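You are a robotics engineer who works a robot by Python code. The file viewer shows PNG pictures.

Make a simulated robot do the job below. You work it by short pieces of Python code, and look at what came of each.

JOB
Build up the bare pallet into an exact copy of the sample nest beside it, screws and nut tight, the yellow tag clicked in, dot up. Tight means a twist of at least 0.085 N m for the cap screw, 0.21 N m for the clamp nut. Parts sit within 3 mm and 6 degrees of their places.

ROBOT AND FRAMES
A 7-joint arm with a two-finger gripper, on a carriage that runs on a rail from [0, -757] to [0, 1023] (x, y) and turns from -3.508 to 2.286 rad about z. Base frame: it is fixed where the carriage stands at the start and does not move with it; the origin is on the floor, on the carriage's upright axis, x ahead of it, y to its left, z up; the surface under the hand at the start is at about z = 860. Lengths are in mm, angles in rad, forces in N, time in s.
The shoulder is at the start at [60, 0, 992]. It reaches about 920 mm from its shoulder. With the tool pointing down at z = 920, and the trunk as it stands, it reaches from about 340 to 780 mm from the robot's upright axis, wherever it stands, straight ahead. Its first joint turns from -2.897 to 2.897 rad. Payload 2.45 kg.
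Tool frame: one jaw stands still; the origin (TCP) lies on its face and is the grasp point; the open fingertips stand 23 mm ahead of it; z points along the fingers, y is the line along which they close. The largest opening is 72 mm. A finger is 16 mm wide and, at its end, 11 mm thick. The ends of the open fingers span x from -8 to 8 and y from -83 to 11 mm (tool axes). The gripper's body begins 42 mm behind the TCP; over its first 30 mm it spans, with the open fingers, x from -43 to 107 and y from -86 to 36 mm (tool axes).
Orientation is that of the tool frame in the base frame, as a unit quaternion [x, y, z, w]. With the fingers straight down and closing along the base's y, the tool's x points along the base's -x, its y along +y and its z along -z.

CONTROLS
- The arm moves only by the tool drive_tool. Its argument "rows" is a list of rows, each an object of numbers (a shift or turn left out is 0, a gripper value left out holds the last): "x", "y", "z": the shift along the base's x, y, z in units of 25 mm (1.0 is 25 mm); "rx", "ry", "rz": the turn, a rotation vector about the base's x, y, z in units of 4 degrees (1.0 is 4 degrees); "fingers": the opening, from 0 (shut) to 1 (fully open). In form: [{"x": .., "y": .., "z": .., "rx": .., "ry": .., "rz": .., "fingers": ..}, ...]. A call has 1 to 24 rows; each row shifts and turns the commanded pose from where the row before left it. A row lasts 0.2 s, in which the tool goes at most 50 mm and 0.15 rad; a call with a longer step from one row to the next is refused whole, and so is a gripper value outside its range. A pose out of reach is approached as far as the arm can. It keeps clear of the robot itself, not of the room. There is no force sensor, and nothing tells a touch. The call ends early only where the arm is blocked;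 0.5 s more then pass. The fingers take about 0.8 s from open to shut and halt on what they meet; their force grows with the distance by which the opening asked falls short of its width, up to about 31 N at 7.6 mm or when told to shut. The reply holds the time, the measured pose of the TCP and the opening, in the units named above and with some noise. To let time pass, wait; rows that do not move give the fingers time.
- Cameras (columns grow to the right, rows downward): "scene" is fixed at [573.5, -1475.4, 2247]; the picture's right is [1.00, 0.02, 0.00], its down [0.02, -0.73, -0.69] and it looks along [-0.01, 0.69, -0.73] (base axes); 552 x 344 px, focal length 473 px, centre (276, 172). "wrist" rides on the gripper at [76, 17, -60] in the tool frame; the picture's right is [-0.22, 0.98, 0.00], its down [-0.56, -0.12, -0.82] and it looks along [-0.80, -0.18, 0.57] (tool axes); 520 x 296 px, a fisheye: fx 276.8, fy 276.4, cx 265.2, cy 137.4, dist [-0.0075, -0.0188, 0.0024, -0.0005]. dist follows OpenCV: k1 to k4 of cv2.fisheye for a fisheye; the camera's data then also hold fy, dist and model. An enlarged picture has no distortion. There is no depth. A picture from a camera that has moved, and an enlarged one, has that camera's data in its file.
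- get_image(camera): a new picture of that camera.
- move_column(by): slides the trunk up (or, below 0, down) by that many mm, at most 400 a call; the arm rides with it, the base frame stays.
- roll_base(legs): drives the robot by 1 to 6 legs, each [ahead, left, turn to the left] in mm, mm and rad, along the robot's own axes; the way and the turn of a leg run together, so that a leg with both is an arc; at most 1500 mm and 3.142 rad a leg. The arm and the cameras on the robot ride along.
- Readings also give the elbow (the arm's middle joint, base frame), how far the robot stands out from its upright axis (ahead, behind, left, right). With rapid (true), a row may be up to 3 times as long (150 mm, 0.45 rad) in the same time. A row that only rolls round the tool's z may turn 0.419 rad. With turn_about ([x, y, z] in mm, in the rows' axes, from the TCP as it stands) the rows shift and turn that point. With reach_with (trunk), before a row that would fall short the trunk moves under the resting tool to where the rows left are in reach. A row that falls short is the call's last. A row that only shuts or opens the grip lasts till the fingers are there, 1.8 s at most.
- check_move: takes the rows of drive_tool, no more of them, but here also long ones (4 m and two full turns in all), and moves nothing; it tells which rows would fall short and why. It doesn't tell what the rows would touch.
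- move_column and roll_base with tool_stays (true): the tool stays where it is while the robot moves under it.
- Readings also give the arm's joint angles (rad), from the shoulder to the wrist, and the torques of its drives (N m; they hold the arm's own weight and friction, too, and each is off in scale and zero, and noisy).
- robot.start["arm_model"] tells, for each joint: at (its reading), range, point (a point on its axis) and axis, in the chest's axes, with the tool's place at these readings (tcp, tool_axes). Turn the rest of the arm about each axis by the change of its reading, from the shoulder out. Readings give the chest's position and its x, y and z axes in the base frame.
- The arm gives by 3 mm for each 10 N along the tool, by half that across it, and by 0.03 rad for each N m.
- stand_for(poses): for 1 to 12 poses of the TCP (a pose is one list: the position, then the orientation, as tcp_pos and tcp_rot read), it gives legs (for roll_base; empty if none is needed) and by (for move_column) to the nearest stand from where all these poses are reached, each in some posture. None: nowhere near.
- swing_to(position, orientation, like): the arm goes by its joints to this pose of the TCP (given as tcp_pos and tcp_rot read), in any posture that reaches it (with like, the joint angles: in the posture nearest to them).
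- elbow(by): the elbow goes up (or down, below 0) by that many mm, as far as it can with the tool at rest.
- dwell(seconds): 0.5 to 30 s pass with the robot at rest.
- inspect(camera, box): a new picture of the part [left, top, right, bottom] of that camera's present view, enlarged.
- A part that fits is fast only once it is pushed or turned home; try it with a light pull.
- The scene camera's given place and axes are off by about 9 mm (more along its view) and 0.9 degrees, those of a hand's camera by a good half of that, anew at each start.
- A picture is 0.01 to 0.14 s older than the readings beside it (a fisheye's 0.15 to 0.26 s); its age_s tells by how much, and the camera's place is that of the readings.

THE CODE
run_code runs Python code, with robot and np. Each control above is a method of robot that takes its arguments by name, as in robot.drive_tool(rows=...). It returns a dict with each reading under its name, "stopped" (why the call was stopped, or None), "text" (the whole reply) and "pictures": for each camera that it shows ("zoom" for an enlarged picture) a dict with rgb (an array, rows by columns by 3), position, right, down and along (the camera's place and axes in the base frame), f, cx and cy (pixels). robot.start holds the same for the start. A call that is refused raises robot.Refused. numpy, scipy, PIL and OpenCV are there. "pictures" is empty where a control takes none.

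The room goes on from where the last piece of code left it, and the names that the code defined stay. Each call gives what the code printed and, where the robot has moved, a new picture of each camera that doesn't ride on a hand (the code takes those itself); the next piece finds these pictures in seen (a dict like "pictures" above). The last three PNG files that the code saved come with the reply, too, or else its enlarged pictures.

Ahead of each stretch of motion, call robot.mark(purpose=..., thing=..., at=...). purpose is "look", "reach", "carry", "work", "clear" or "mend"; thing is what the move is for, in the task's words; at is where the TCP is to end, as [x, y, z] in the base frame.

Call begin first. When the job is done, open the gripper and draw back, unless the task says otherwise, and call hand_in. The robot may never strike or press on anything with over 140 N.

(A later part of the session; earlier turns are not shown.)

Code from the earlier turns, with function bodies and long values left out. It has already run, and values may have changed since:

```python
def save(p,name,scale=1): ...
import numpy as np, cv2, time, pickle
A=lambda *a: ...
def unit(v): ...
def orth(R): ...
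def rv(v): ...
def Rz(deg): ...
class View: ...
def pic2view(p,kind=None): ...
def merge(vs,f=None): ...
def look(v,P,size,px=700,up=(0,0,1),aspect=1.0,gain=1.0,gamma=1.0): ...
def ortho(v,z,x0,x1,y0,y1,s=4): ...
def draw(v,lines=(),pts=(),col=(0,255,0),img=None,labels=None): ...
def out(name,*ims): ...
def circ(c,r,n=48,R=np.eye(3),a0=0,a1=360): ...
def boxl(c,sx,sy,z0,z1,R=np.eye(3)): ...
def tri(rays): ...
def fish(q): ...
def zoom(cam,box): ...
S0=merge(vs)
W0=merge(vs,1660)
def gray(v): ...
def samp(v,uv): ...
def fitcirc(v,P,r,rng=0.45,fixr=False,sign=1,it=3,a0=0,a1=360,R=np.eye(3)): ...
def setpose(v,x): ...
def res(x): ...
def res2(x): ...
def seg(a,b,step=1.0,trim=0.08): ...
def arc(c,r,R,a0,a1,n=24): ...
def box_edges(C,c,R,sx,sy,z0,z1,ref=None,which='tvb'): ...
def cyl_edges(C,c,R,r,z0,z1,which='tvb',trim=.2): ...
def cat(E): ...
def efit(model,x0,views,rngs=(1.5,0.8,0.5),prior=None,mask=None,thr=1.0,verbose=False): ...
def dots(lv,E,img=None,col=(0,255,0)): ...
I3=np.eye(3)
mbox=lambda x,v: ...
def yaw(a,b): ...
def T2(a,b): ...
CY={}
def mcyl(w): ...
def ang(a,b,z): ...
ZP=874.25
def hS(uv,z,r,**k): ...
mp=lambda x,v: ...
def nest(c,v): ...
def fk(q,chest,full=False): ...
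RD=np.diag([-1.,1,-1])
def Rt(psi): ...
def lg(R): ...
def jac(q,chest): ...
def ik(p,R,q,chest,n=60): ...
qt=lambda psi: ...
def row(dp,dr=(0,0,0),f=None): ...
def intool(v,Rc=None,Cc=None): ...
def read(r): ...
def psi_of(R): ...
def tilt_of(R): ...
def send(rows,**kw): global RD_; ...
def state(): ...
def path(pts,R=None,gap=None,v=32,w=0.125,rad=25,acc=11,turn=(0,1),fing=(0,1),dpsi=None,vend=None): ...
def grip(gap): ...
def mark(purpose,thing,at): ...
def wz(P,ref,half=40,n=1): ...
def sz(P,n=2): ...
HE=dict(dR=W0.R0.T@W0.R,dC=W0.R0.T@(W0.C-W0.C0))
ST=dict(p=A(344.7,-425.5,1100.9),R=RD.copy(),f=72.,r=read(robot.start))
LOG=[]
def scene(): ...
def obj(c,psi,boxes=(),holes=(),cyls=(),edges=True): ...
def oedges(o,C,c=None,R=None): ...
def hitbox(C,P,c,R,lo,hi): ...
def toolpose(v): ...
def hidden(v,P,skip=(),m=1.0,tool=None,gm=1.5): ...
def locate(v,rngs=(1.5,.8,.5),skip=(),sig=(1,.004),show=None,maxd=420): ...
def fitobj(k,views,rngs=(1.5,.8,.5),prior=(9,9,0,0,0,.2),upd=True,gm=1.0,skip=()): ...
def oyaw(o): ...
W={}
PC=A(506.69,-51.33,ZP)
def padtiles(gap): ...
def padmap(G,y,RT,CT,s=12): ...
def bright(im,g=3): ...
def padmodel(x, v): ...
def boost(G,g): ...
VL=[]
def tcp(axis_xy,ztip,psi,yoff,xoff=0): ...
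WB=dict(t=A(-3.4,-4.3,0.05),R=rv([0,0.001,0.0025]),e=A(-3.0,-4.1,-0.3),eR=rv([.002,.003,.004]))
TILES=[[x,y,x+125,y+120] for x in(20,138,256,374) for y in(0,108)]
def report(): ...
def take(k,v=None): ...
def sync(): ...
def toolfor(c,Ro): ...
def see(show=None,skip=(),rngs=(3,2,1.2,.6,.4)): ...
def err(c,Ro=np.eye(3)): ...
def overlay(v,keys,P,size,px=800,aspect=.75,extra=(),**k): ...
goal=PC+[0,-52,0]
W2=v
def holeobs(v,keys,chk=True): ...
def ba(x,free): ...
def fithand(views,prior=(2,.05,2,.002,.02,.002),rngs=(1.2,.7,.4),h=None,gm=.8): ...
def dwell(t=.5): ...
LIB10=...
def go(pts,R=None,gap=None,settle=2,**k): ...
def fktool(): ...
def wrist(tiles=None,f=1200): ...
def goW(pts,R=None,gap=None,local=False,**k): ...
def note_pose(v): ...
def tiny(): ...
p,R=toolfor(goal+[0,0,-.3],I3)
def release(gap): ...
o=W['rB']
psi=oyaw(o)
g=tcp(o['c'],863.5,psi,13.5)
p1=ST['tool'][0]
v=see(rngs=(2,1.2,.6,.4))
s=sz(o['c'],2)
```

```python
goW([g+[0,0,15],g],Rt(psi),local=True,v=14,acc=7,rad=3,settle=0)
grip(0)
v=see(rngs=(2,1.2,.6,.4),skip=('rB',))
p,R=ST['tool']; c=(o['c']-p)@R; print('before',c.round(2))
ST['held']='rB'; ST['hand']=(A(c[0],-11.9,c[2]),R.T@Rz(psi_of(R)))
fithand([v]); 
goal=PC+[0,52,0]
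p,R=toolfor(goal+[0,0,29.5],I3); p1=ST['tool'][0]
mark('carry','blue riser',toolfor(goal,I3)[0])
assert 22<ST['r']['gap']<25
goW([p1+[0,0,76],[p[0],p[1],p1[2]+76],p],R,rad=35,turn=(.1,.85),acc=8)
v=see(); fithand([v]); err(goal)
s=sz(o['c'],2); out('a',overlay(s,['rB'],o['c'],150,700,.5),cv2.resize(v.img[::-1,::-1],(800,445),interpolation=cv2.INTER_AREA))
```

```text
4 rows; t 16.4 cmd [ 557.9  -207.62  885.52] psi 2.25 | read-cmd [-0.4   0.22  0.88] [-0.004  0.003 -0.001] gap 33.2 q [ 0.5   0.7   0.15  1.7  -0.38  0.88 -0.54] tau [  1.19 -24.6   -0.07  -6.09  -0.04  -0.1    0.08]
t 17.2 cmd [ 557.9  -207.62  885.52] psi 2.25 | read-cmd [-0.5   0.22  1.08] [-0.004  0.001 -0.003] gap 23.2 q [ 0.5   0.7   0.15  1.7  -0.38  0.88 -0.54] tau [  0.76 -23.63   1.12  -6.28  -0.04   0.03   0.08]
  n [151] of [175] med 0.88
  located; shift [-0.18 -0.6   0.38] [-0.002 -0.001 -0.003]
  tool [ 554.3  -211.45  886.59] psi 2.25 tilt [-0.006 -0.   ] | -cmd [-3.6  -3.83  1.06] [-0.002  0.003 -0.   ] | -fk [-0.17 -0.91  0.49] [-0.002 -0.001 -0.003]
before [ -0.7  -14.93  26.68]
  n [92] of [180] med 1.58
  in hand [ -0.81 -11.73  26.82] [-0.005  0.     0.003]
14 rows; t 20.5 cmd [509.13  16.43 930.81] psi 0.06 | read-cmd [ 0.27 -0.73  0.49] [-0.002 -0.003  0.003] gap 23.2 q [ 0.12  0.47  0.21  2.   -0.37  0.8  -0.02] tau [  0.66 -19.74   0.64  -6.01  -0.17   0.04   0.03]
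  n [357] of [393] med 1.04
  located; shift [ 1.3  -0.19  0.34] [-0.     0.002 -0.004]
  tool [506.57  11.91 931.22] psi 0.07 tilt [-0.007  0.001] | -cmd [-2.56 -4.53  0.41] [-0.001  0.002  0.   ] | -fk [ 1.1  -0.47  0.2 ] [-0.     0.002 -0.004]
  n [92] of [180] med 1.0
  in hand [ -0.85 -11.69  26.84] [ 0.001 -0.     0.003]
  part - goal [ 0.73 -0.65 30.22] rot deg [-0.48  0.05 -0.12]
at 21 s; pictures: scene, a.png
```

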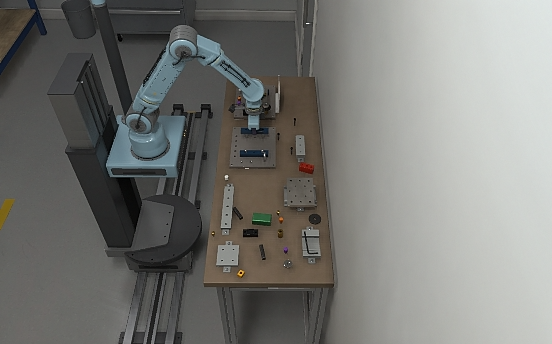

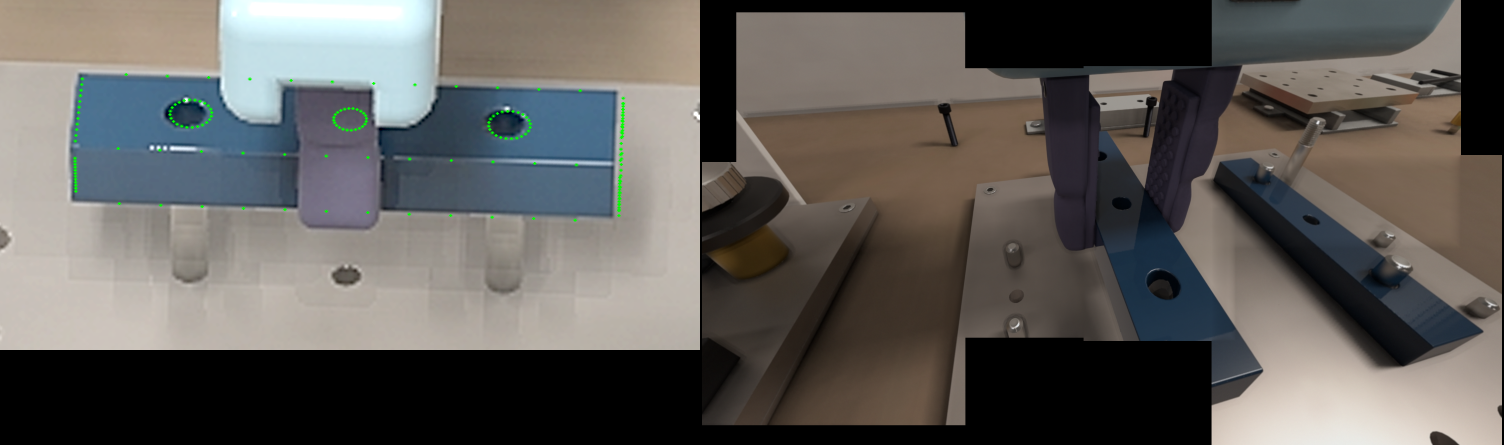

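```python
fitobj('rA',[S:=sz(W['rA']['c'],3)],prior=(9,9,0,0,0,.2))
W2.gap=23.3
def mc(x,v): return [arc(PC+x[:3],x[3],I3,0,360,24)]
for nm,d,r in(('dowel',[34,52,27],2.8),('redd',[18,95,12],1.8),('h0',[-49,-95,8],1.8),('h1',[-11,-95,8],1.8),('cs',[78,109,0.2],3.9)):
    print(nm,efit(mc,[*d,r],[W2],(1,.5,.3),prior=[0,0,9,9],thr=.3), efit(mc,[*d,r],[W2],(1,.5,.3),prior=[9,9,0,9],thr=.3))
for d in([78,-109,0],[-88,-109,0]): print(efit(mc,[*d,3.9],[W0],(1,.5,.3),prior=[9,9,0,9],thr=.3))
me=lambda x,v:[seg(PC+[x[0],a,0],PC+[x[0],a+50,0]) for a in(-10,40)]+[seg(PC+[a,x[1],0],PC+[a+25,x[1],0]) for a in(5,30,55)]+[seg(PC+[a,x[2],0],PC+[a+25,x[2],0]) for a in(-50,-25,0)]
xe=efit(me,[87,118,-118],[W2],(1.5,.8,.4),thr=.3); print(xe)
ims=[overlay(W2,[],PC+d,20,260,1,extra=me(xe,W2)+[arc(PC+d,r,I3,0,360)]) for d,r in(([34,52,27],2.8),([18,95,12],1.8),([-49,-95,8],1.8),([-20,-118,0],.01),([80,112,0],.01),([20,118,0],.01))]
out('a',*ims)
```

```text
n [172] of [180] med 0.49
  fit rA moved [-0.56 -0.06  0.  ] [ 0.    0.   -0.02] -> [ 506.54 -103.81  874.25] yaw 0.07
dowel [34.    52.    26.862  2.737] [33.78  51.961 27.     2.718]
redd [18.    95.    11.889  1.766] [17.893 94.903 12.     1.756]
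h0 [-49.    -95.      7.865   1.864] [-48.987 -94.86    8.      1.889]
h1 [-11.    -95.      7.553   1.777] [-11.282 -94.7     8.      1.78 ]
cs [ 78.    109.      0.262   3.643] [ 78.09  109.06    0.2     3.645]
[  77.746 -109.15     0.       4.097]
[ -87.863 -108.833    0.       4.125]
[  86.854  117.923 -117.739]
at 21 s; pictures: a.png
```

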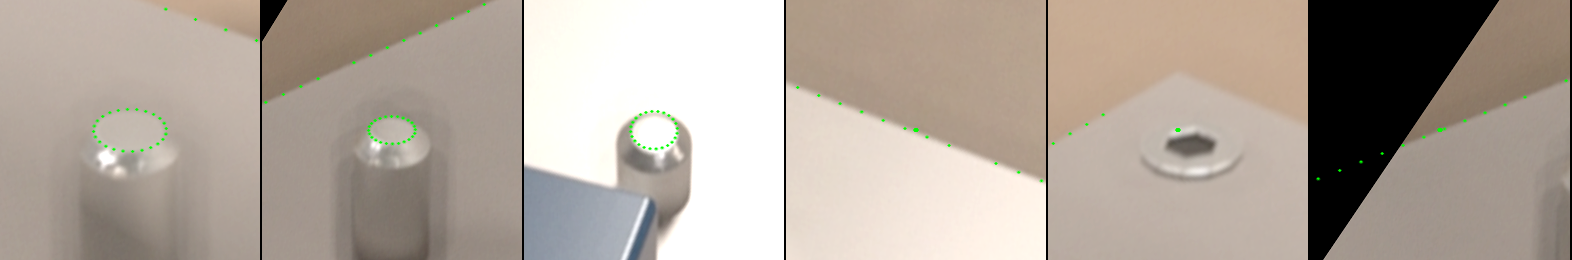

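```python
LIB11=r'''
def seg(a,b,step=4.0,trim=0.08,n=None):
    a=A(a);b=A(b); L=np.linalg.norm(b-a); n=n or (10 if L<41.3 else 16 if L<81.3 else 26 if L<151.3 else 50)
    trim=min(trim,4/L) if trim<.1 else trim; t=np.linspace(trim,1-trim,n)[:,None]
    return a+(b-a)*t, np.tile(unit(b-a),(n,1))
def marks(v,skip=(),maxd=420):
    E=[e for k,o in W.items() if k not in skip for e in oedges(o,v.C)]
    P,T=cat(E); q=(P-v.C)@v.R; uv=v.proj(P); H_,W_=v.img.shape[:2]
    ok=(q[:,2]>10)&(uv[:,0]>0)&(uv[:,1]>0)&(uv[:,0]<W_)&(uv[:,1]<H_)&(np.linalg.norm(q,axis=1)<maxd)
    P=P[ok];T=T[ok]; ok=~hidden(v,P); return P[ok],T[ok]
def joint(v,s=None,zv=None,hp=(1,.1,1,.002,.02,.004),rngs=(.8,.5,.35),gm=.8):
    """camera pose and in-hand pose together: wrist landmarks, held part in wrist (zv) and scene (s)"""
    k=ST['held']; o=W[k]; ST['tool']=toolpose(v); sync(); p,R=ST['tool']; c0,R0=ST['hand']; C=v.C.copy()
    P,T=marks(v,(k,)); zv=zv or v; zv=View(zv.img,v.R,v.C,zv.f,zv.cx,zv.cy,'wrist'); zv.gap=v.gap
    def m(x,w):
        D=rv(x[3:6])
        if w is v: return [((P-C-x[:3])@D+C,T@D)]
        c=p+R@(c0+x[6:9]); Ro=R@rv(x[9:])@R0
        if w is not zv: c=D@(c-C)+C+x[:3]; Ro=D@Ro
        return oedges(o,w.C,c,Ro)
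    x=efit(m,np.zeros(12),[v,zv]+([s] if s else []),rngs,prior=[.8]*3+[.005]*3+list(hp),mask=lambda w,Q,uv:np.ones(len(Q),bool) if w is v else ~hidden(w,Q,skip=(k,),gm=gm),verbose=True,thr=.6)
    v.C=C+x[:3]; v.R=rv(x[3:6])@v.R; ST['hand']=(c0+x[6:9],rv(x[9:])@R0); VL.pop(); note_pose(v); sync()
    print('  in hand',ST['hand'][0].round(2),lg(ST['hand'][1]@RD).round(4)); zv.R=v.R; zv.C=v.C; return zv
'''
open('lib.py','a').write(LIB11); exec(LIB11)
W['pal']['boxes']=[(-5,0,183.7,235.7,-14.25,0,'t')]
PAL0=list(W['pal']['holes'])
DOW=[(x,y,26.9,2.75) for x in(-34,34) for y in(-52,52)]; RDW=[(x,95,11.9,1.78) for x in(-18,18)]; HDW=[(x,-95,7.85,1.82) for x in(-49,-11)]
W['pal']['holes']=PAL0+DOW+RDW+HDW
W['smp']=obj(PC+[0,300,0],0,[(-5,0,183.7,235.7,-14.25,0,'t'),(0,0,116,136,0,52,''),(44,-86,47,47,0,50,''),(-30,-95,54,24,0,30,'')])
locate(v,(2,1.2,.6,.4),skip=('rB',),sig=(.8,.005),show='b'); VL.pop(); note_pose(v); sync(); err(goal)
joint(v,s); err(goal)
out('a',overlay(s,['rB'],o['c'],150,700,.5))
```

```text
n [707] of [729] med 1.15
  located; shift [-1.11 -0.59 -0.28] [ 0.001 -0.002  0.003]
  tool [505.66  11.54 931.1 ] psi 0.22 tilt [-0.006 -0.002] | -cmd [-3.47 -4.89  0.29] [-0.    -0.     0.003] | -fk [ 0.19 -0.83  0.07] [ 0.001 -0.    -0.001]
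  part - goal [-0.09 -0.99 30.08] rot deg [-0.43 -0.09  0.03]
  n [708, 108, 159] of [728, 210, 210] med 1.01
  tool [505.66  11.55 931.11] psi 0.22 tilt [-0.006 -0.001] | -cmd [-3.48 -4.89  0.3 ] [-0.001 -0.     0.003] | -fk [ 0.18 -0.83  0.08] [ 0.001 -0.    -0.001]
  in hand [ -0.65 -11.51  26.57] [-0.001 -0.     0.002]
  part - goal [-0.3  -0.8  30.37] rot deg [-0.32 -0.09  0.1 ]
at 21 s; pictures: b.png, a.png
```

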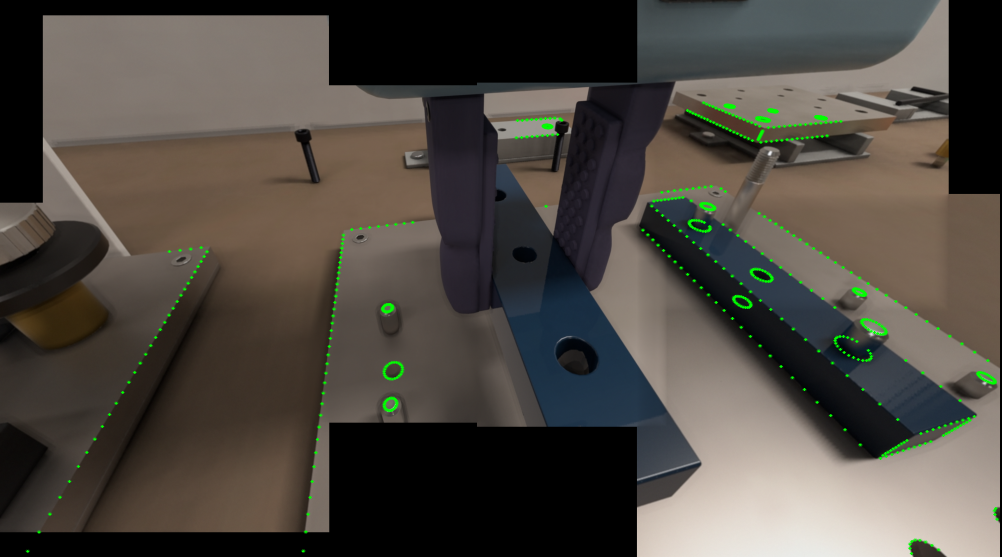

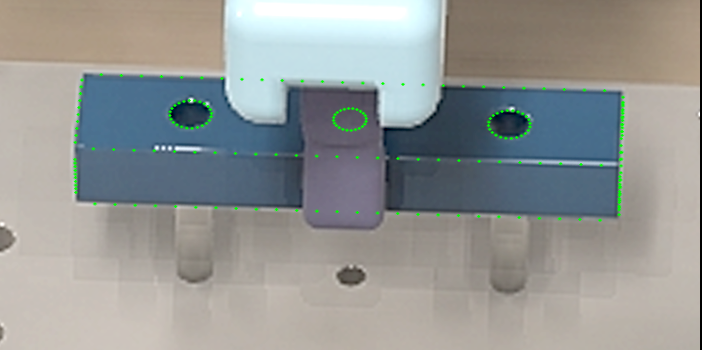

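```python
p,R=toolfor(goal+[0,0,-.3],I3)
goW([p+[0,0,28],p],R,local=True,v=7,acc=2.5,rad=1)
v=see(rngs=(1.5,.8,.4)); s=sz(o['c'],2); joint(v,s); err(goal)
out('a',overlay(s,['rB'],o['c'],150,700,.5))
```

```text
7 rows; t 22.4 cmd [509.5   17.09 900.21] psi -0.03 | read-cmd [-0.4   0.21  1.09] [-0.002 -0.002  0.003] gap 23.2 q [ 0.12  0.52  0.2   2.02 -0.36  0.71  0.01] tau [  0.75 -18.25   0.54  -4.97  -0.07  -0.29   0.14]
  n [448] of [484] med 1.57
  located; shift [-0.38 -0.41  0.5 ] [-0.     0.     0.001]
  tool [505.48  12.3  900.89] psi 0.24 tilt [ 0.001 -0.002] | -cmd [-4.02 -4.79  0.68] [ 0.001 -0.002  0.005] | -fk [-0.38 -0.35  0.48] [-0.     0.     0.001]
  n [460, 102, 154] of [489, 210, 210] med 1.14
  tool [505.48  12.3  900.89] psi 0.24 tilt [ 0.001 -0.001] | -cmd [-4.02 -4.79  0.68] [ 0.001 -0.002  0.005] | -fk [-0.38 -0.35  0.48] [-0.     0.     0.001]
  in hand [ -0.79 -11.61  26.7 ] [ 0.001 -0.003  0.   ]
  part - goal [-0.33  0.05 -0.06] rot deg [-0.02 -0.25  0.23]
at 22 s; pictures: scene, a.png
```

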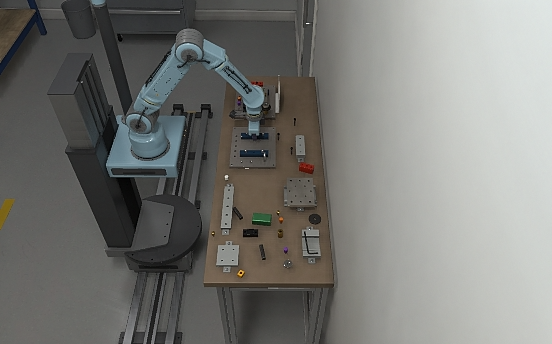

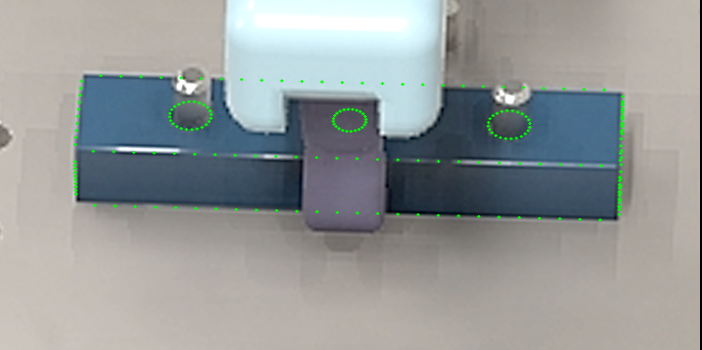

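```python
W['rB']['c'][2]=ZP; W['rB']['R']=Rz(oyaw(W['rB']))
for k in('rA','rB'): W[k]['holes']=[(0,0,15.92,3.5)]
W['pal']['holes']=PAL0[:5]+PAL0[7:]+DOW+RDW+HDW
mark('clear','blue riser',ST['tool'][0]+[0,1.5,50])
release(32)
o=W['red']; psi=oyaw(o); g=tcp(o['c'],877,psi,13.2); p1=ST['tool'][0]
mark('reach','red block',g)
goW([p1+[0,1.5,8],p1+[0,1.5,58],[g[0],g[1],p1[2]+58],g+[0,0,17]],Rt(psi),rad=28,turn=(.2,.9),acc=9)
s=sz(PC,2); fitobj('rB',[s]); fitobj('rA',[s])
v=see(rngs=(2,1.2,.6,.4))
s=sz(o['c'],2); fitobj('red',[s],upd=False)
print('target in tool',((o['c']-ST['tool'][0])@ST['tool'][1]).round(2))
out('a',overlay(v,['red'],o['c']+[0,0,20],100,600))
```

```text
t 23.0 cmd [509.5   17.09 900.21] psi -0.03 | read-cmd [-0.7  -0.29 -1.21] [-0.002 -0.002  0.003] gap 32.0 q [ 0.11  0.52  0.2   2.02 -0.36  0.7   0.02] tau [  1.54 -19.59   0.67  -4.88  -0.01  -0.04   0.06]
15 rows; t 26.5 cmd [ 725.11 -160.23  917.3 ] psi -20.11 | read-cmd [ 1.79 -1.87  1.6 ] [ 0.003 -0.001 -0.003] gap 32.0 q [ 0.26  1.02  0.07  0.88 -0.48  1.46 -0.28] tau [  0.7  -30.     0.24  -7.5   -0.16   0.02   0.06]
  n [158] of [162] med 0.55
  fit rB moved [-0.09 -0.53  0.  ] [ 0.    0.   -0.18] -> [506.26   0.19 874.25] yaw 0.05
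  n [154] of [162] med 0.43
  fit rA moved [ 0.04 -0.    0.  ] [ 0.    0.   -0.06] -> [ 506.58 -103.81  874.25] yaw 0.01
  n [514] of [534] med 0.95
  located; shift [-0.26 -0.2  -0.05] [-0.001  0.     0.   ]
  tool [ 722.9  -165.27  918.46] psi -20.22 tilt [ 0.005 -0.002] | -cmd [-2.2  -5.04  1.16] [ 0.006 -0.001 -0.002] | -fk [-0.27 -0.22 -0.06] [-0.001  0.     0.   ]
  n [105] of [180] med 0.51
  fit red moved [0.2  0.32 0.  ] [ 0.    0.   -0.43] -> [ 717.5  -176.21  860.  ] yaw -20.00
target in tool [  1.4  -12.81  58.39]
at 27 s; pictures: scene, a.png
```

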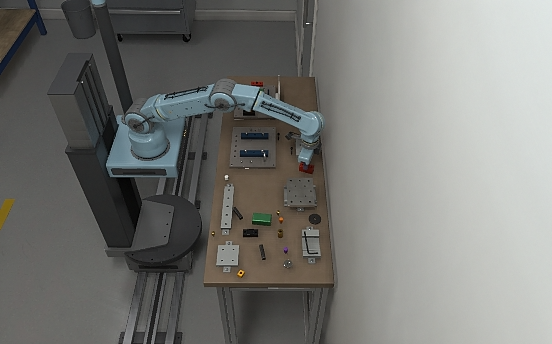

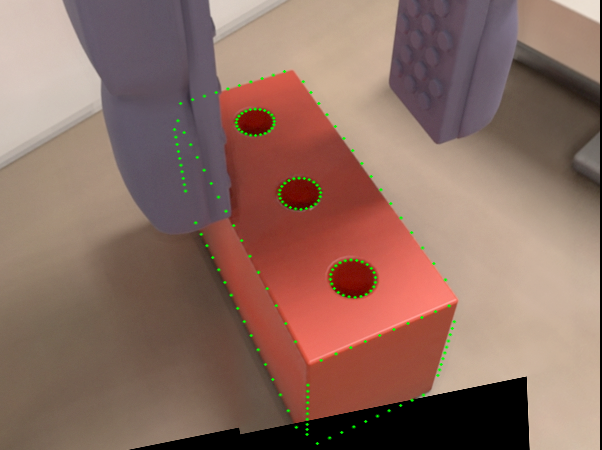

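```python
def jerr(L):
    prev=None
    for d in L:
        p,R,J=jac(d['q'],A(0,d.get('by',0),992)); e=np.r_[p-d['cp'],lg(R@d['cR'].T)]
        Wt=np.diag([1,1,1,300,300,300.]); dq=np.linalg.pinv(Wt@J)@(Wt@e)
        print('%.1f'%d['t'],'fk-cmd',e[:3].round(1),'dq(mrad)',(dq*1e3).round(1),'moved',None if prev is None else ((d['q']-prev)*1e3).round(0))
        prev=d['q']
jerr(LOG)
```

```text
3.1 fk-cmd [ 1.  -0.1 -1.1] dq(mrad) [-0.6  5.2  0.5 -6.7 -2.7  7.4 -4.3] moved None
5.1 fk-cmd [ 0.7 -1.   0.1] dq(mrad) [-0.8  0.6 -1.5 -1.8  0.  -3.6  3. ] moved [112.  71.  -9. -26.  19. -69. -89.]
5.9 fk-cmd [ 0.8 -1.1  0.1] dq(mrad) [-0.8  0.6 -1.5 -1.8  0.  -4.6  3. ] moved [ 0.  0.  0.  0.  0. -1.  0.]
8.9 fk-cmd [-0.9 -0.1 -1.1] dq(mrad) [-2.3 -0.2 -2.9  4.5 -0.9 -6.3  6.9] moved [-333. -270.  133.  391.  -46. -126.  227.]
10.3 fk-cmd [-0.2  0.8  0.6] dq(mrad) [-4.2 -0.8 -1.6 -1.3 -4.4  6.4  1.5] moved [ 0.  5.  2. -4. -1. -2. -5.]
12.2 fk-cmd [-0.2 -0.2  0.6] dq(mrad) [-1.8 -0.6 -1.8 -1.9 -3.1  6.3 -0.1] moved [ -7.  51. -14.  26.  12. -97.  38.]
12.8 fk-cmd [ 0.7  0.7 -0.7] dq(mrad) [-1.8  2.4  0.2 -1.9 -1.1  0.4 -0.1] moved [ 0.  3.  2.  0.  2. -6.  0.]
15.3 fk-cmd [ 0.6 -1.2  0.4] dq(mrad) [ 3.8  1.9  1.9 -5.2  1.9  4.9 -4.8] moved [ 178.  136.  -18. -321.  -47.  232. -336.]
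16.4 fk-cmd [-0.   0.7  0.5] dq(mrad) [-3.7 -0.7 -2.2 -0.6 -3.   4.2  2. ] moved [-14.  27. -10.  25.   3. -64.  36.]
17.2 fk-cmd [-0.   0.7  0.5] dq(mrad) [-3.7 -0.7 -2.2 -0.6 -3.   4.2  2. ] moved [0. 0. 0. 0. 0. 0. 0.]
20.5 fk-cmd [-0.3 -0.5  0.1] dq(mrad) [-1.6 -1.1 -1.9  1.4 -3.  -1.1  1.8] moved [-374. -236.   54.  302.   14.  -73.  512.]
22.4 fk-cmd [-0.2 -0.8  0.1] dq(mrad) [ 1.4 -1.6 -0.4  2.8 -0.1 -4.9 -0.1] moved [ -7.  56. -11.  24.  14. -95.  38.]
23.0 fk-cmd [-0.5  0.1 -1.2] dq(mrad) [-0.6  0.4 -0.4  4.8 -0.2 -9.9  2. ] moved [-2.  2.  0.  2.  0. -5.  2.]
26.5 fk-cmd [ 1.5 -1.2  1.1] dq(mrad) [  2.3   4.6   0.6 -13.3   0.8   8.9  -2.7] moved [  151.   501.  -131. -1142.  -122.   759.  -294.]
at 27 s; pictures: none, as the robot has not moved
```

```python
LIB12=r'''
def goW(pts,R=None,gap=None,local=0.,**k):
    a=float(local); e=a*ST['e']+(1-a)*WB['e']; eR=rv(a*lg(ST['eR'])+(1-a)*lg(WB['eR']))
    ok=go([A(p)-e for p in pts],None if R is None else eR.T@R,gap,**k)
    ST['tool']=fktool(); sync(); return ok
def grabbed(k,w,v,level=False):
    """after closing: first guess of the part in the hand from where it stood"""
    o=W[k]; p,R=ST['tool']; c=(o['c']-p)@R; print('  stood at',c.round(2))
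    Rh=R.T@o['R']; d=lg(Rh@RD); n=np.round(d[2]/(np.pi/2))*np.pi/2
    ST['held']=k; ST['hand']=(A(c[0],-(w/2-.37),c[2]),rv([0,lg(R.T@Rt(psi_of(R)))[1],0])@rv([0,0,n])@RD); sync()
'''
open('lib.py','a').write(LIB12); exec(LIB12)
WB['e']=A(-3.4,-4.1,0.3); WB['eR']=rv([.001,.001,.002])
W['red']['boxes']=[(0,0,55.7,23.8,0.1,27.85,'tvb')]; W['red']['holes']=[(x,0,27.92,3.45) for x in(-18,0,18)]
goW([g+[0,0,13],g],Rt(psi),local=.5,v=12,acc=6,rad=3,settle=0)
grip(0); assert 22<ST['r']['gap']<25
v=see(rngs=(2,1.2,.6,.4),skip=('red',))
grabbed('red',24,v); fithand([v])
goal=PC+[0,95,0]
p,R=toolfor(goal+[0,0,14.5],I3); p1=ST['tool'][0]
mark('carry','red block',toolfor(goal,I3)[0])
goW([p1+[0,0,68],[p[0],p[1],p1[2]+68],p],R,rad=35,turn=(.1,.85),acc=7)
v=see(show='b'); s=sz(o['c'],2); joint(v,s); err(goal)
out('a',overlay(s,['red'],o['c']+[0,0,10],100,600,.75),overlay(v,['red'],o['c']+[0,0,15],100,600))
```

```text
4 rows; t 27.8 cmd [ 724.61 -159.56  899.27] psi -20.01 | read-cmd [ 1.69 -1.14 -0.67] [-0.     0.003  0.005] gap 32.0 q [ 0.26  1.04  0.07  0.91 -0.47  1.41 -0.26] tau [  0.75 -29.81   0.34  -7.52  -0.06  -0.07   0.  ]
t 28.5 cmd [ 724.61 -159.56  899.27] psi -20.01 | read-cmd [ 1.39 -0.74 -2.07] [-0.003  0.001  0.005] gap 23.3 q [ 0.26  1.04  0.07  0.91 -0.47  1.41 -0.26] tau [  1.02 -31.3   -0.28  -8.27  -0.17  -0.06   0.01]
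  n [365] of [393] med 0.78
  located; shift [-0.44 -1.   -0.49] [-0.     0.    -0.002]
  tool [ 721.88 -163.96  898.87] psi -19.70 tilt [-0.001  0.002] | -cmd [-2.73 -4.4  -0.41] [0.002 0.002 0.005] | -fk [-0.55 -1.11 -0.51] [-0.     0.    -0.002]
  stood at [  0.   -13.32  38.89]
  n [131] of [180] med 1.52
  in hand [  0.71 -11.78  38.48] [0.008 0.009 0.006]
17 rows; t 32.4 cmd [510.41  59.24 927.03] psi 0.21 | read-cmd [-0.21  0.16 -0.83] [-0.001 -0.    -0.004] gap 23.3 q [ 0.04  0.48  0.21  1.99 -0.35  0.78  0.07] tau [  1.32 -19.82   0.58  -5.95  -0.1    0.08   0.01]
  n [514] of [524] med 1.13
  located; shift [-0.31 -0.06  0.34] [-0.     0.001 -0.002]
  tool [505.72  55.46 927.08] psi 0.08 tilt [ 0.008 -0.01 ] | -cmd [-4.68 -3.77  0.05] [ 0.    -0.001 -0.002] | -fk [-0.4  -0.18  0.27] [-0.     0.001 -0.002]
  n [513, 132, 77] of [525, 180, 180] med 1.12
  tool [505.72  55.45 927.08] psi 0.09 tilt [ 0.008 -0.01 ] | -cmd [-4.68 -3.78  0.06] [ 0.001 -0.001 -0.002] | -fk [-0.39 -0.19  0.28] [ 0.     0.001 -0.002]
  in hand [  0.26 -11.62  38.81] [-0.001  0.003  0.   ]
  part - goal [-0.81  0.46 13.94] rot deg [ 0.5  -0.44  0.07]
at 32 s; pictures: scene, b.png, a.png
```

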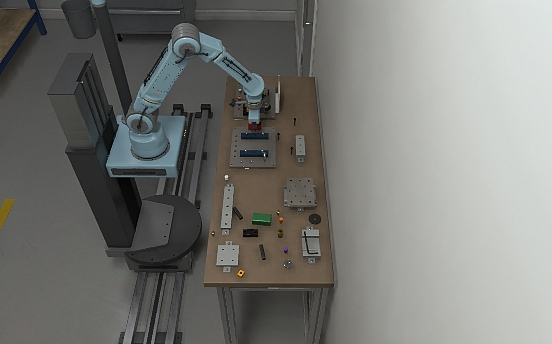

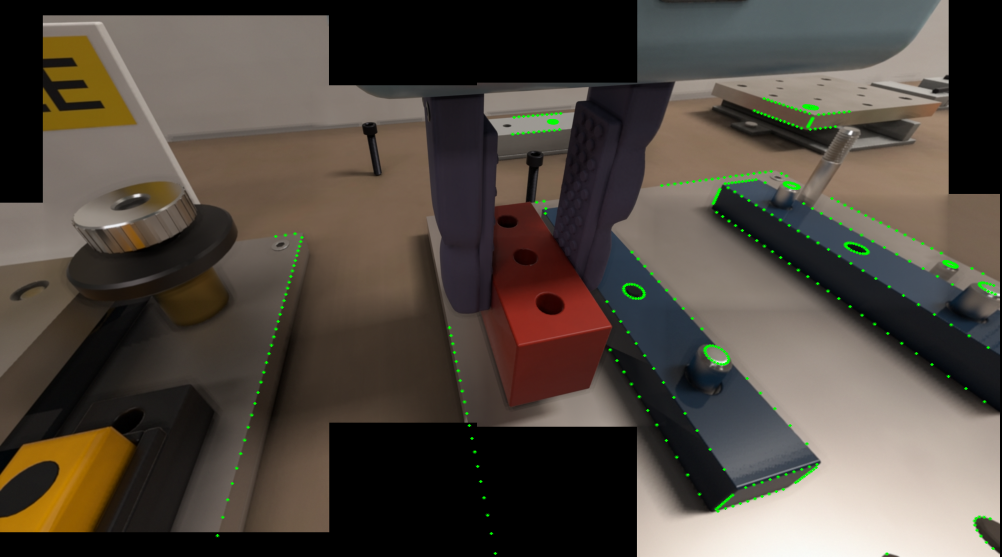

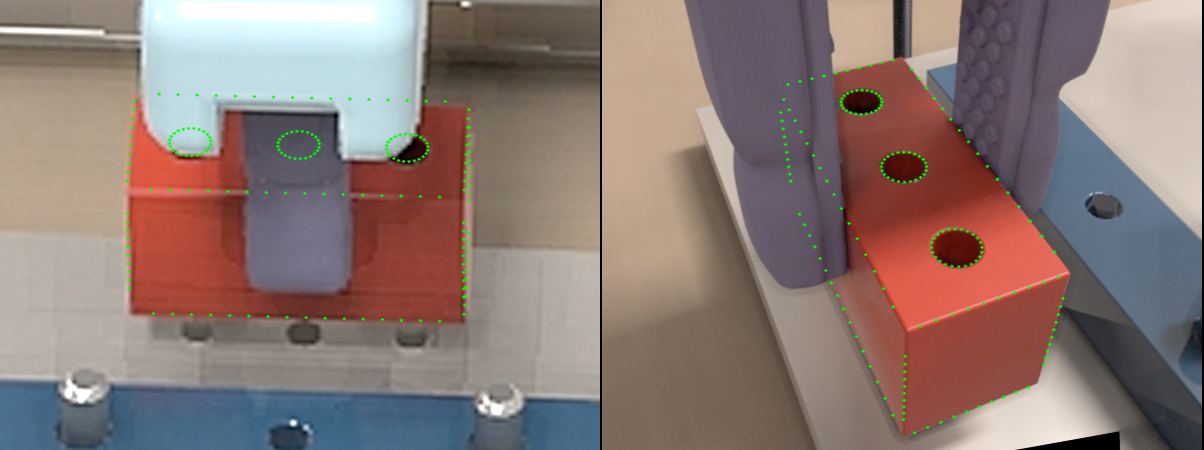

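```python
WS=v; zs=wz(PC+[44,300-86,42],v); 
def smod(x,v_):
    c=PC+[44,300-86,0]
    return cyl_edges(v_.C,c,I3,x[0],x[1],x[2],'tvb')+cyl_edges(v_.C,c,I3,x[3],x[4],x[5],'vb')
xs=efit(smod,[13.9,37,46,23.5,28.5,33],[zs],(2,1,.5)); print(xs)
imS=overlay(zs,[],PC+[44,300-86,36],60,600,.75,extra=smod(xs,zs))
p,R=toolfor(goal+[0,0,-.4],I3)
goW([p+[0,0,12.5],p],R,local=.9,v=5,acc=2,rad=1)
v=see(rngs=(1.5,.8,.4)); s=sz(o['c'],2); joint(v,s); err(goal)
out('a',overlay(s,['red'],o['c']+[0,0,10],100,600,.75),imS)
```

```text
[13.83  38.291 45.806 23.092 29.514 70.811]
6 rows; t 34.1 cmd [511.4   59.15 912.56] psi 0.13 | read-cmd [-1.    0.45 -0.16] [ 0.004  0.004 -0.002] gap 23.3 q [ 0.02  0.51  0.2   1.99 -0.36  0.76  0.08] tau [  0.81 -18.66   0.11  -5.66   0.01   0.02   0.04]
  n [451] of [501] med 1.26
  located; shift [-0.26 -0.73  0.46] [-0.    -0.    -0.002]
  tool [507.24  55.74 913.11] psi 0.12 tilt [0.003 0.002] | -cmd [-4.16 -3.4   0.55] [ 0.005  0.004 -0.   ] | -fk [-0.3  -0.92  0.48] [-0.    -0.    -0.002]
  n [455, 132, 78] of [495, 180, 180] med 1.11
  tool [507.24  55.74 913.11] psi 0.12 tilt [0.003 0.002] | -cmd [-4.16 -3.4   0.55] [ 0.005  0.004 -0.   ] | -fk [-0.3  -0.93  0.48] [-0.    -0.    -0.002]
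  in hand [  0.4  -11.51  38.67] [-0.001  0.004  0.003]
  part - goal [0.11 0.68 0.15] rot deg [ 0.26  0.31 -0.07]
at 34 s; pictures: scene, a.png
```

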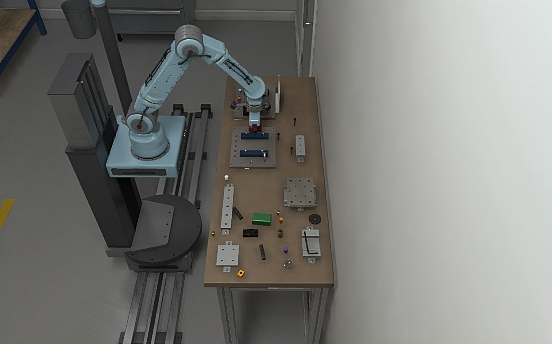

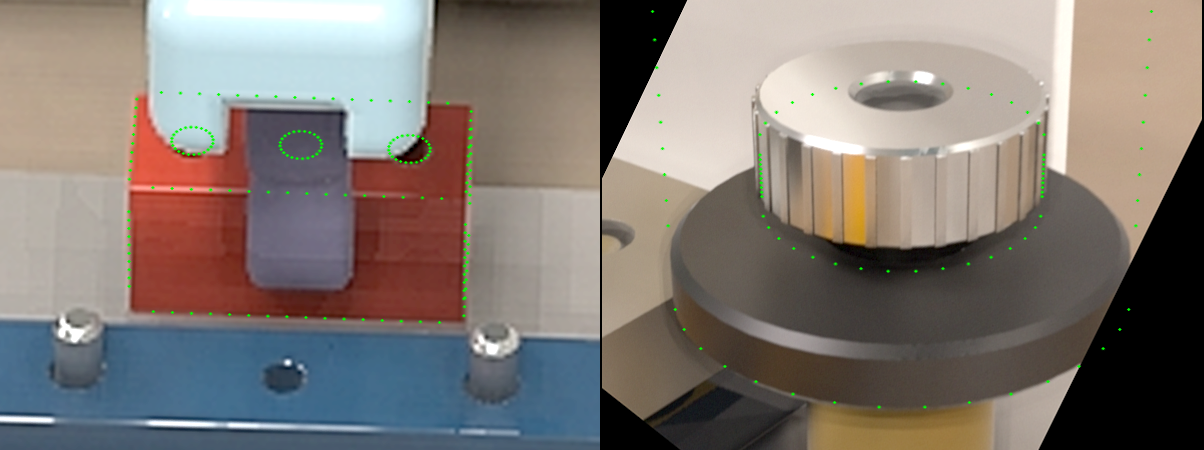

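```python
def scrm(x,v_):
    c=[x[0],x[1],860]
    return cyl_edges(v_.C,c,I3,x[2],x[3],x[4],'tvb')+cyl_edges(v_.C,c,I3,x[5],2,16,'v',.02)+cyl_edges(v_.C,c,I3,x[5],16,29,'v',.02)
SC={}; ims=[]
for k,vs in(('scrC',[S0,WS,W2]),('scrB',[S0,W2]),('scrA',[S0,W0])):
    zz=[wz([*CY[k][:2],885],v,n=2)] if k=='scrC' else []
    SC[k]=efit(scrm,[*CY[k][:2],4.8,33.2,38.8,2.8],vs+zz,(1.5,.8,.5),verbose=True); print(k,SC[k])
    for q in vs[:2]+zz: ims.append(overlay(q,[],[*SC[k][:2],880],22,200,2.2,extra=scrm(SC[k],q)))
out('a',*ims)
```

```text
n [92, 92, 92, 92] of [92, 92, 92, 92] med 0.59
scrC [677.701  94.811   4.714  33.066  38.871   2.758]
  n [92, 88] of [92, 92] med 0.24
scrB [606.115   0.568   4.724  33.187  38.794   2.798]
  n [92, 91] of [92, 92] med 0.4
scrA [659.242 -85.065   4.603  33.138  38.746   2.79 ]
at 34 s; pictures: a.png
```

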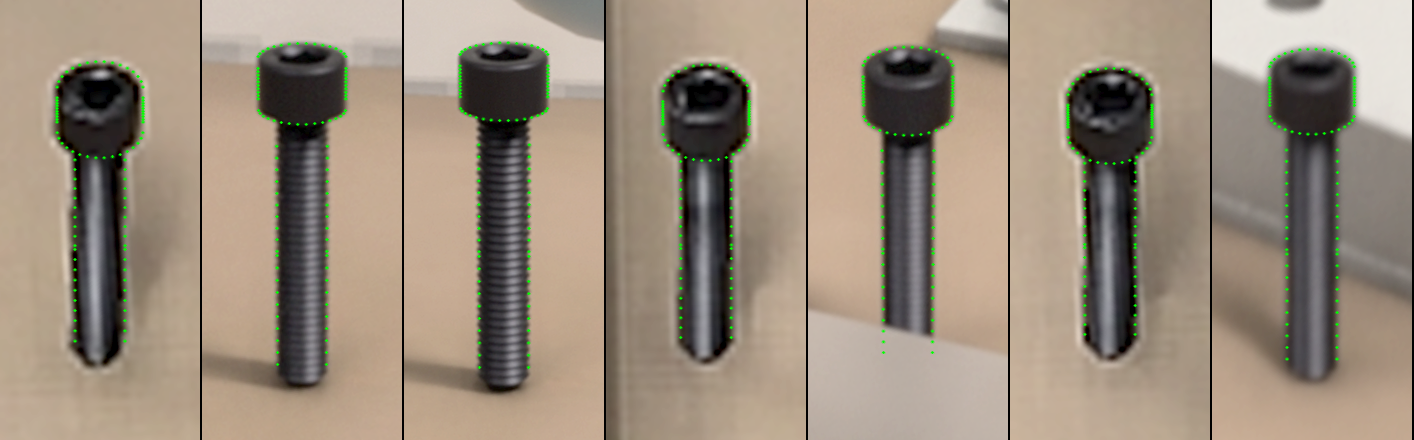

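```python
SCR=dict(cyls=[(0,0,4.8,33.05,38.9,'tvb'),(0,0,2.83,1.5,16,'v'),(0,0,2.83,16,31,'v')])
for k in SC: W[k]=obj([*SC[k][:2],860],0,**SCR)
W['red']['c'][2]=ZP; W['red']['R']=Rz(oyaw(W['red']))
W['pal']['holes']=PAL0[:5]+DOW+HDW
mark('clear','red block',ST['tool'][0]+[0,1.5,40])
release(30)
o=W['scrC']; psi=80; g=tcp(o['c'],891.8,psi,4.9+1.3); p1=ST['tool'][0]
mark('reach','cap screw',g)
goW([p1+[0,1.2,6],p1+[0,1.2,42],[g[0],g[1],p1[2]+42],g+[0,0,11]],Rt(psi),gap=17,fing=(.3,1),rad=24,turn=(.15,.85),acc=6)
s=sz(PC+[0,60,0],2); fitobj('red',[s])
def rel(k):
    p,R=ST['tool']; print('  %s in tool'%k,((W[k]['c']-p)@R).round(2))
v=see(show='b',rngs=(2,1.2,.6,.4)); rel('scrC')
z1=wz(o['c']+[0,0,28],v,n=2); x=fitobj('scrC',[z1],prior=(9,9,.3,0,0,0),upd=False)
out('a',overlay(z1,['scrC'],o['c']+[0,0,28],50,500,1.2))
```

```text
t 34.7 cmd [511.4   59.15 912.56] psi 0.13 | read-cmd [-0.1   1.15 -0.36] [ 0.004  0.004 -0.002] gap 29.9 q [ 0.02  0.51  0.2   1.99 -0.36  0.76  0.08] tau [  1.16 -19.39   0.47  -5.47  -0.07  -0.03   0.08]
18 rows; t 38.8 cmd [675.    99.99 925.5 ] psi 79.89 | read-cmd [-0.5  -2.19 -0.7 ] [-0.003  0.003 -0.003] gap 17.1 q [ 0.08  0.87  0.46  1.28 -0.75  1.28 -1.32] tau [  1.73 -27.99   1.97  -7.07  -0.09  -0.16   0.05]
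  n [180] of [180] med 0.41
  fit red moved [ 0.07 -0.76  0.  ] [0.  0.  0.2] -> [506.87  43.6  874.25] yaw 0.13
  n [110] of [136] med 0.9
  located; shift [ 0.56 -0.27  0.95] [-0.006  0.004  0.002]
  tool [670.95  94.18 926.06] psi 79.89 tilt [-0.008  0.007] | -cmd [-4.04 -5.81  0.56] [-0.007  0.008  0.   ] | -fk [ 0.16 -0.55  0.42] [-0.006  0.004  0.002]
  scrC in tool [-2.41 -6.87 66.01]
  n [68] of [92] med 0.76
  fit scrC moved [-1.05 -1.72  2.04] [0. 0. 0.] -> [676.65  93.09 862.04] yaw 0.00
at 39 s; pictures: scene, b.png, a.png
```

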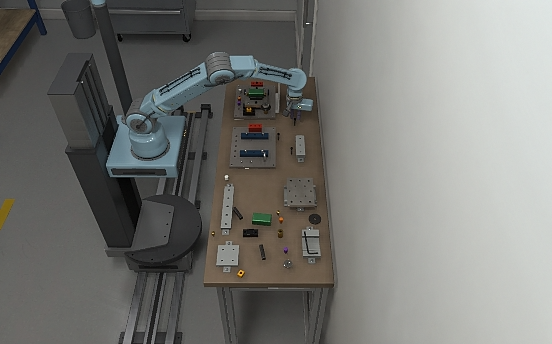

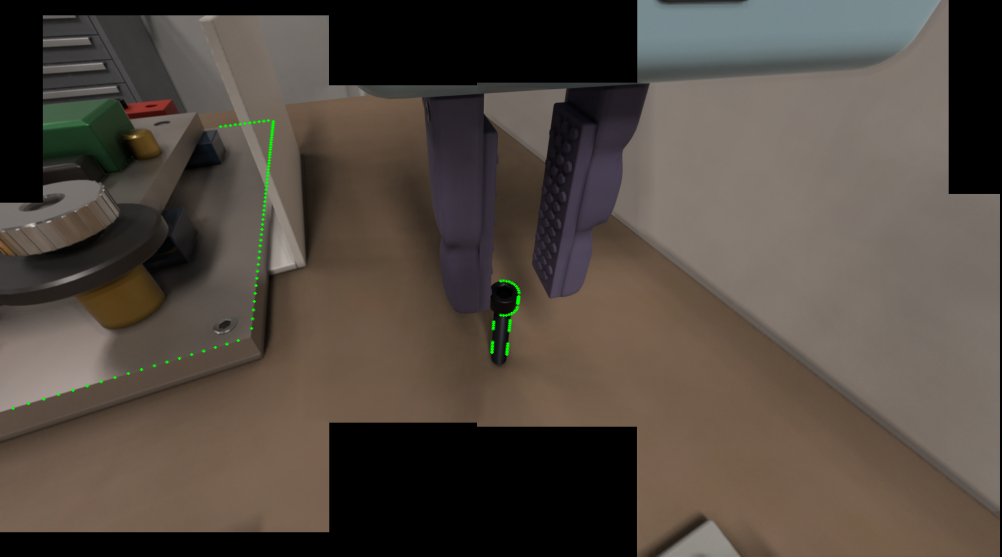

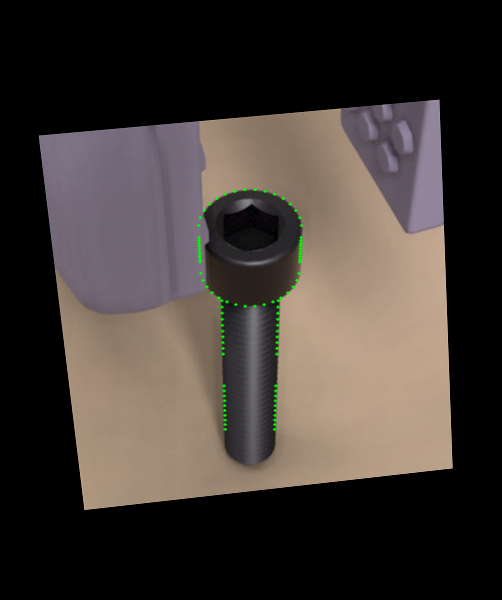

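```python
for k in SC: W[k]['cyls']=[(0,0,4.96,33.1,38.8,'tvb'),(0,0,2.9,1.5,16,'v'),(0,0,2.9,16,31,'v')]
fitobj('scrC',[z1],prior=(9,9,.3,0,0,0),upd=False); fitobj('scrC',[z1],prior=(9,9,0,0,0,0),upd=False)
def fingers(p=None,R=None,gap=None):
    if p is None: p,R=ST['tool']
    g=ST['r']['gap'] if gap is None else gap
    L=[A([[8,y,-32],[8,y,23],[-8,y,23],[-8,y,-32]]) for y in(.6,-g-.6)]
    return [l@R.T+p for l in L]
s=sz(o['c']+[0,0,40],4); lv=look(s,o['c']+[0,0,45],80,700,gain=1.5,gamma=.7)
out('a',draw(lv,fingers(),img=dots(lv,oedges(o,s.C))))
```

```text
n [68] of [92] med 0.79
  fit scrC moved [ 0.15  0.36 -0.51] [0. 0. 0.] -> [677.85  95.17 859.49] yaw 0.00
  n [68] of [92] med 1.17
  fit scrC moved [-0.09 -0.05  0.  ] [0. 0. 0.] -> [677.61  94.76 860.  ] yaw 0.00
at 39 s; pictures: a.png
```

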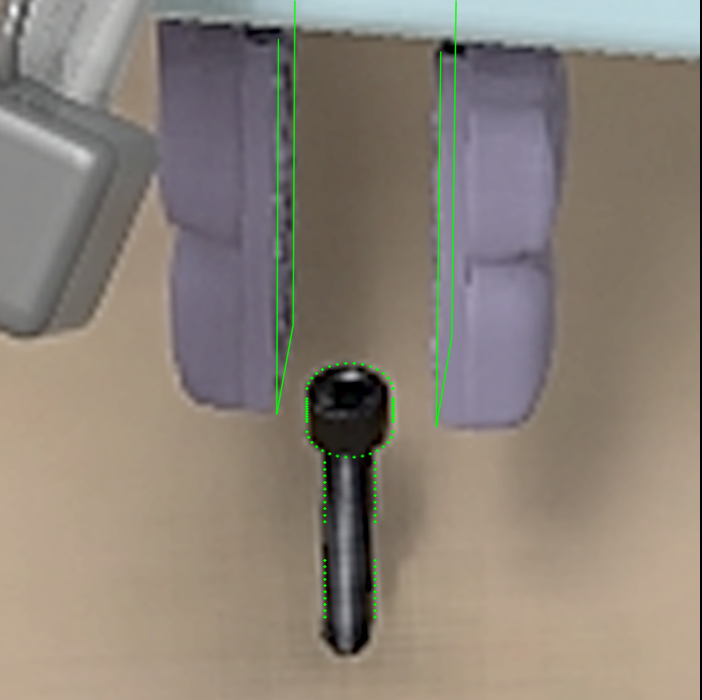

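```python
goW([g+[0,0,8],g],Rt(psi),local=.7,v=5,acc=3,rad=2)
v=see(rngs=(1.5,.8,.4)); rel('scrC')
z1=wz(o['c']+[0,0,28],v); fitobj('scrC',[z1],prior=(9,9,0,0,0,0),upd=False)
s=sz(o['c']+[0,0,40],3); lv=look(s,o['c']+[0,0,35],60,500,gain=1.5,gamma=.7)
out('a',draw(lv,fingers(),img=dots(lv,oedges(o,s.C))),overlay(z1,['scrC'],o['c']+[0,0,28],40,450,1.1))
```

```text
4 rows; t 40.1 cmd [675.45 101.18 914.32] psi 79.96 | read-cmd [-1.65 -0.08  0.58] [ 0.002 -0.002  0.001] gap 17.1 q [ 0.1   0.88  0.49  1.3  -0.78  1.24 -1.29] tau [  1.29 -27.86   2.92  -6.79  -0.11  -0.09   0.03]
  n [113] of [140] med 1.09
  located; shift [ 0.78 -1.08  2.09] [-0.004  0.003 -0.002]
  tool [671.04  96.02 915.09] psi 80.28 tilt [ 0.002 -0.004] | -cmd [-4.4  -5.16  0.77] [-0.003  0.002  0.005] | -fk [ 0.74 -1.39  1.71] [-0.004  0.003 -0.002]
  scrC in tool [ 0.21 -6.59 55.11]
  n [62] of [92] med 1.17
  fit scrC moved [0.03 0.   0.  ] [0. 0. 0.] -> [677.73  94.81 860.  ] yaw 0.00
at 40 s; pictures: scene, a.png
```

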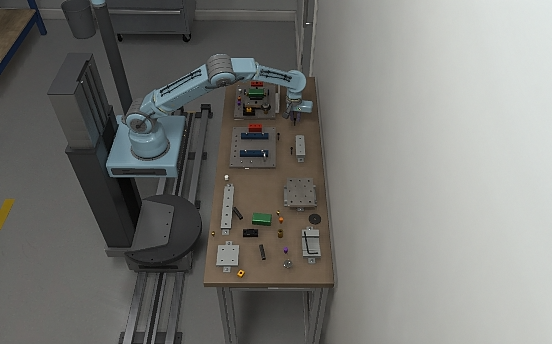

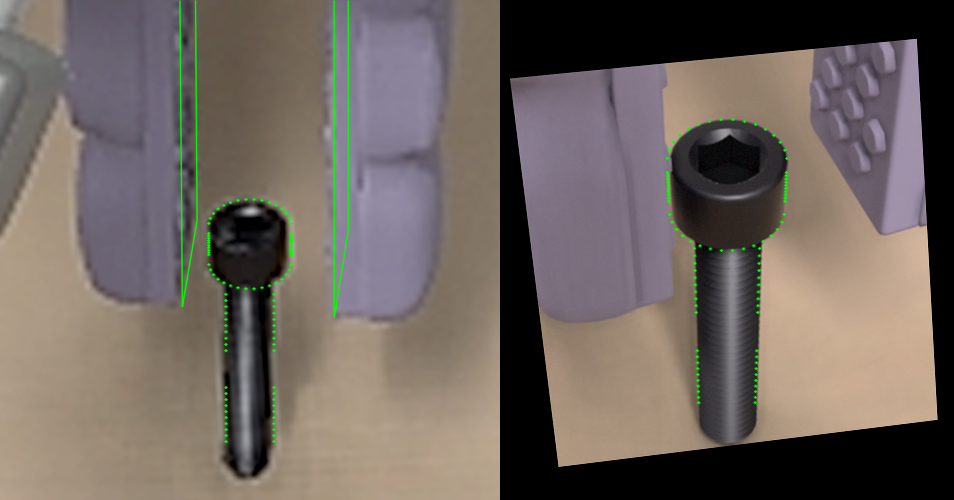

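```python
def nudge_close(dy,gap=0):
    d=ST['tool'][1]@A(0,-dy,0)
    rows=([row(d),row([0,0,0]),row([0,0,0])] if abs(dy)>.25 else [])+[row([0,0,0],f=gap/72)]
    send(rows); state()
nudge_close(1.1)
v=see(rngs=(1.5,.8,.4),skip=('scrC',)); rel('scrC')
p,R=ST['tool']; c=(o['c']-p)@R
ST['held']='scrC'; ST['hand']=(A(c[0],-4.6,c[2]),RD.copy()); sync()
z1=wz(o['c']+[0,0,22],v,n=2); s=sz(o['c']+[0,0,40],3)
fithand([z1],prior=(2,2,.3,.1,.1,0),gm=.2)
lv=look(s,o['c']+[0,0,35],60,500,gain=1.5,gamma=.7)
out('a',draw(lv,fingers(),img=dots(lv,oedges(o,s.C))),overlay(z1,['scrC'],o['c']+[0,0,22],40,450,1.1))
```

```text
t 41.4 cmd [676.53 101.   914.32] psi 79.96 | read-cmd [-2.43  0.4   0.78] [ 0.002 -0.002  0.001] gap 8.8 q [ 0.1   0.89  0.49  1.3  -0.78  1.24 -1.29] tau [  0.99 -27.74   2.93  -6.49  -0.03  -0.12   0.08]
  n [53] of [76] med 0.47
  located; shift [-0.9  -0.14  0.1 ] [-0.002 -0.003 -0.001]
  tool [670.92  98.02 914.16] psi 80.18 tilt [ 0.005 -0.01 ] | -cmd [-5.61 -2.97 -0.16] [ 0.001 -0.005  0.004] | -fk [-0.65 -0.3   0.05] [-0.002 -0.003 -0.001]
  scrC in tool [ 2.39 -6.73 54.21]
  n [48] of [92] med 0.26
  in hand [ 3.64 -5.12 54.48] [0.011 0.061 0.   ]
at 41 s; pictures: scene, a.png
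```

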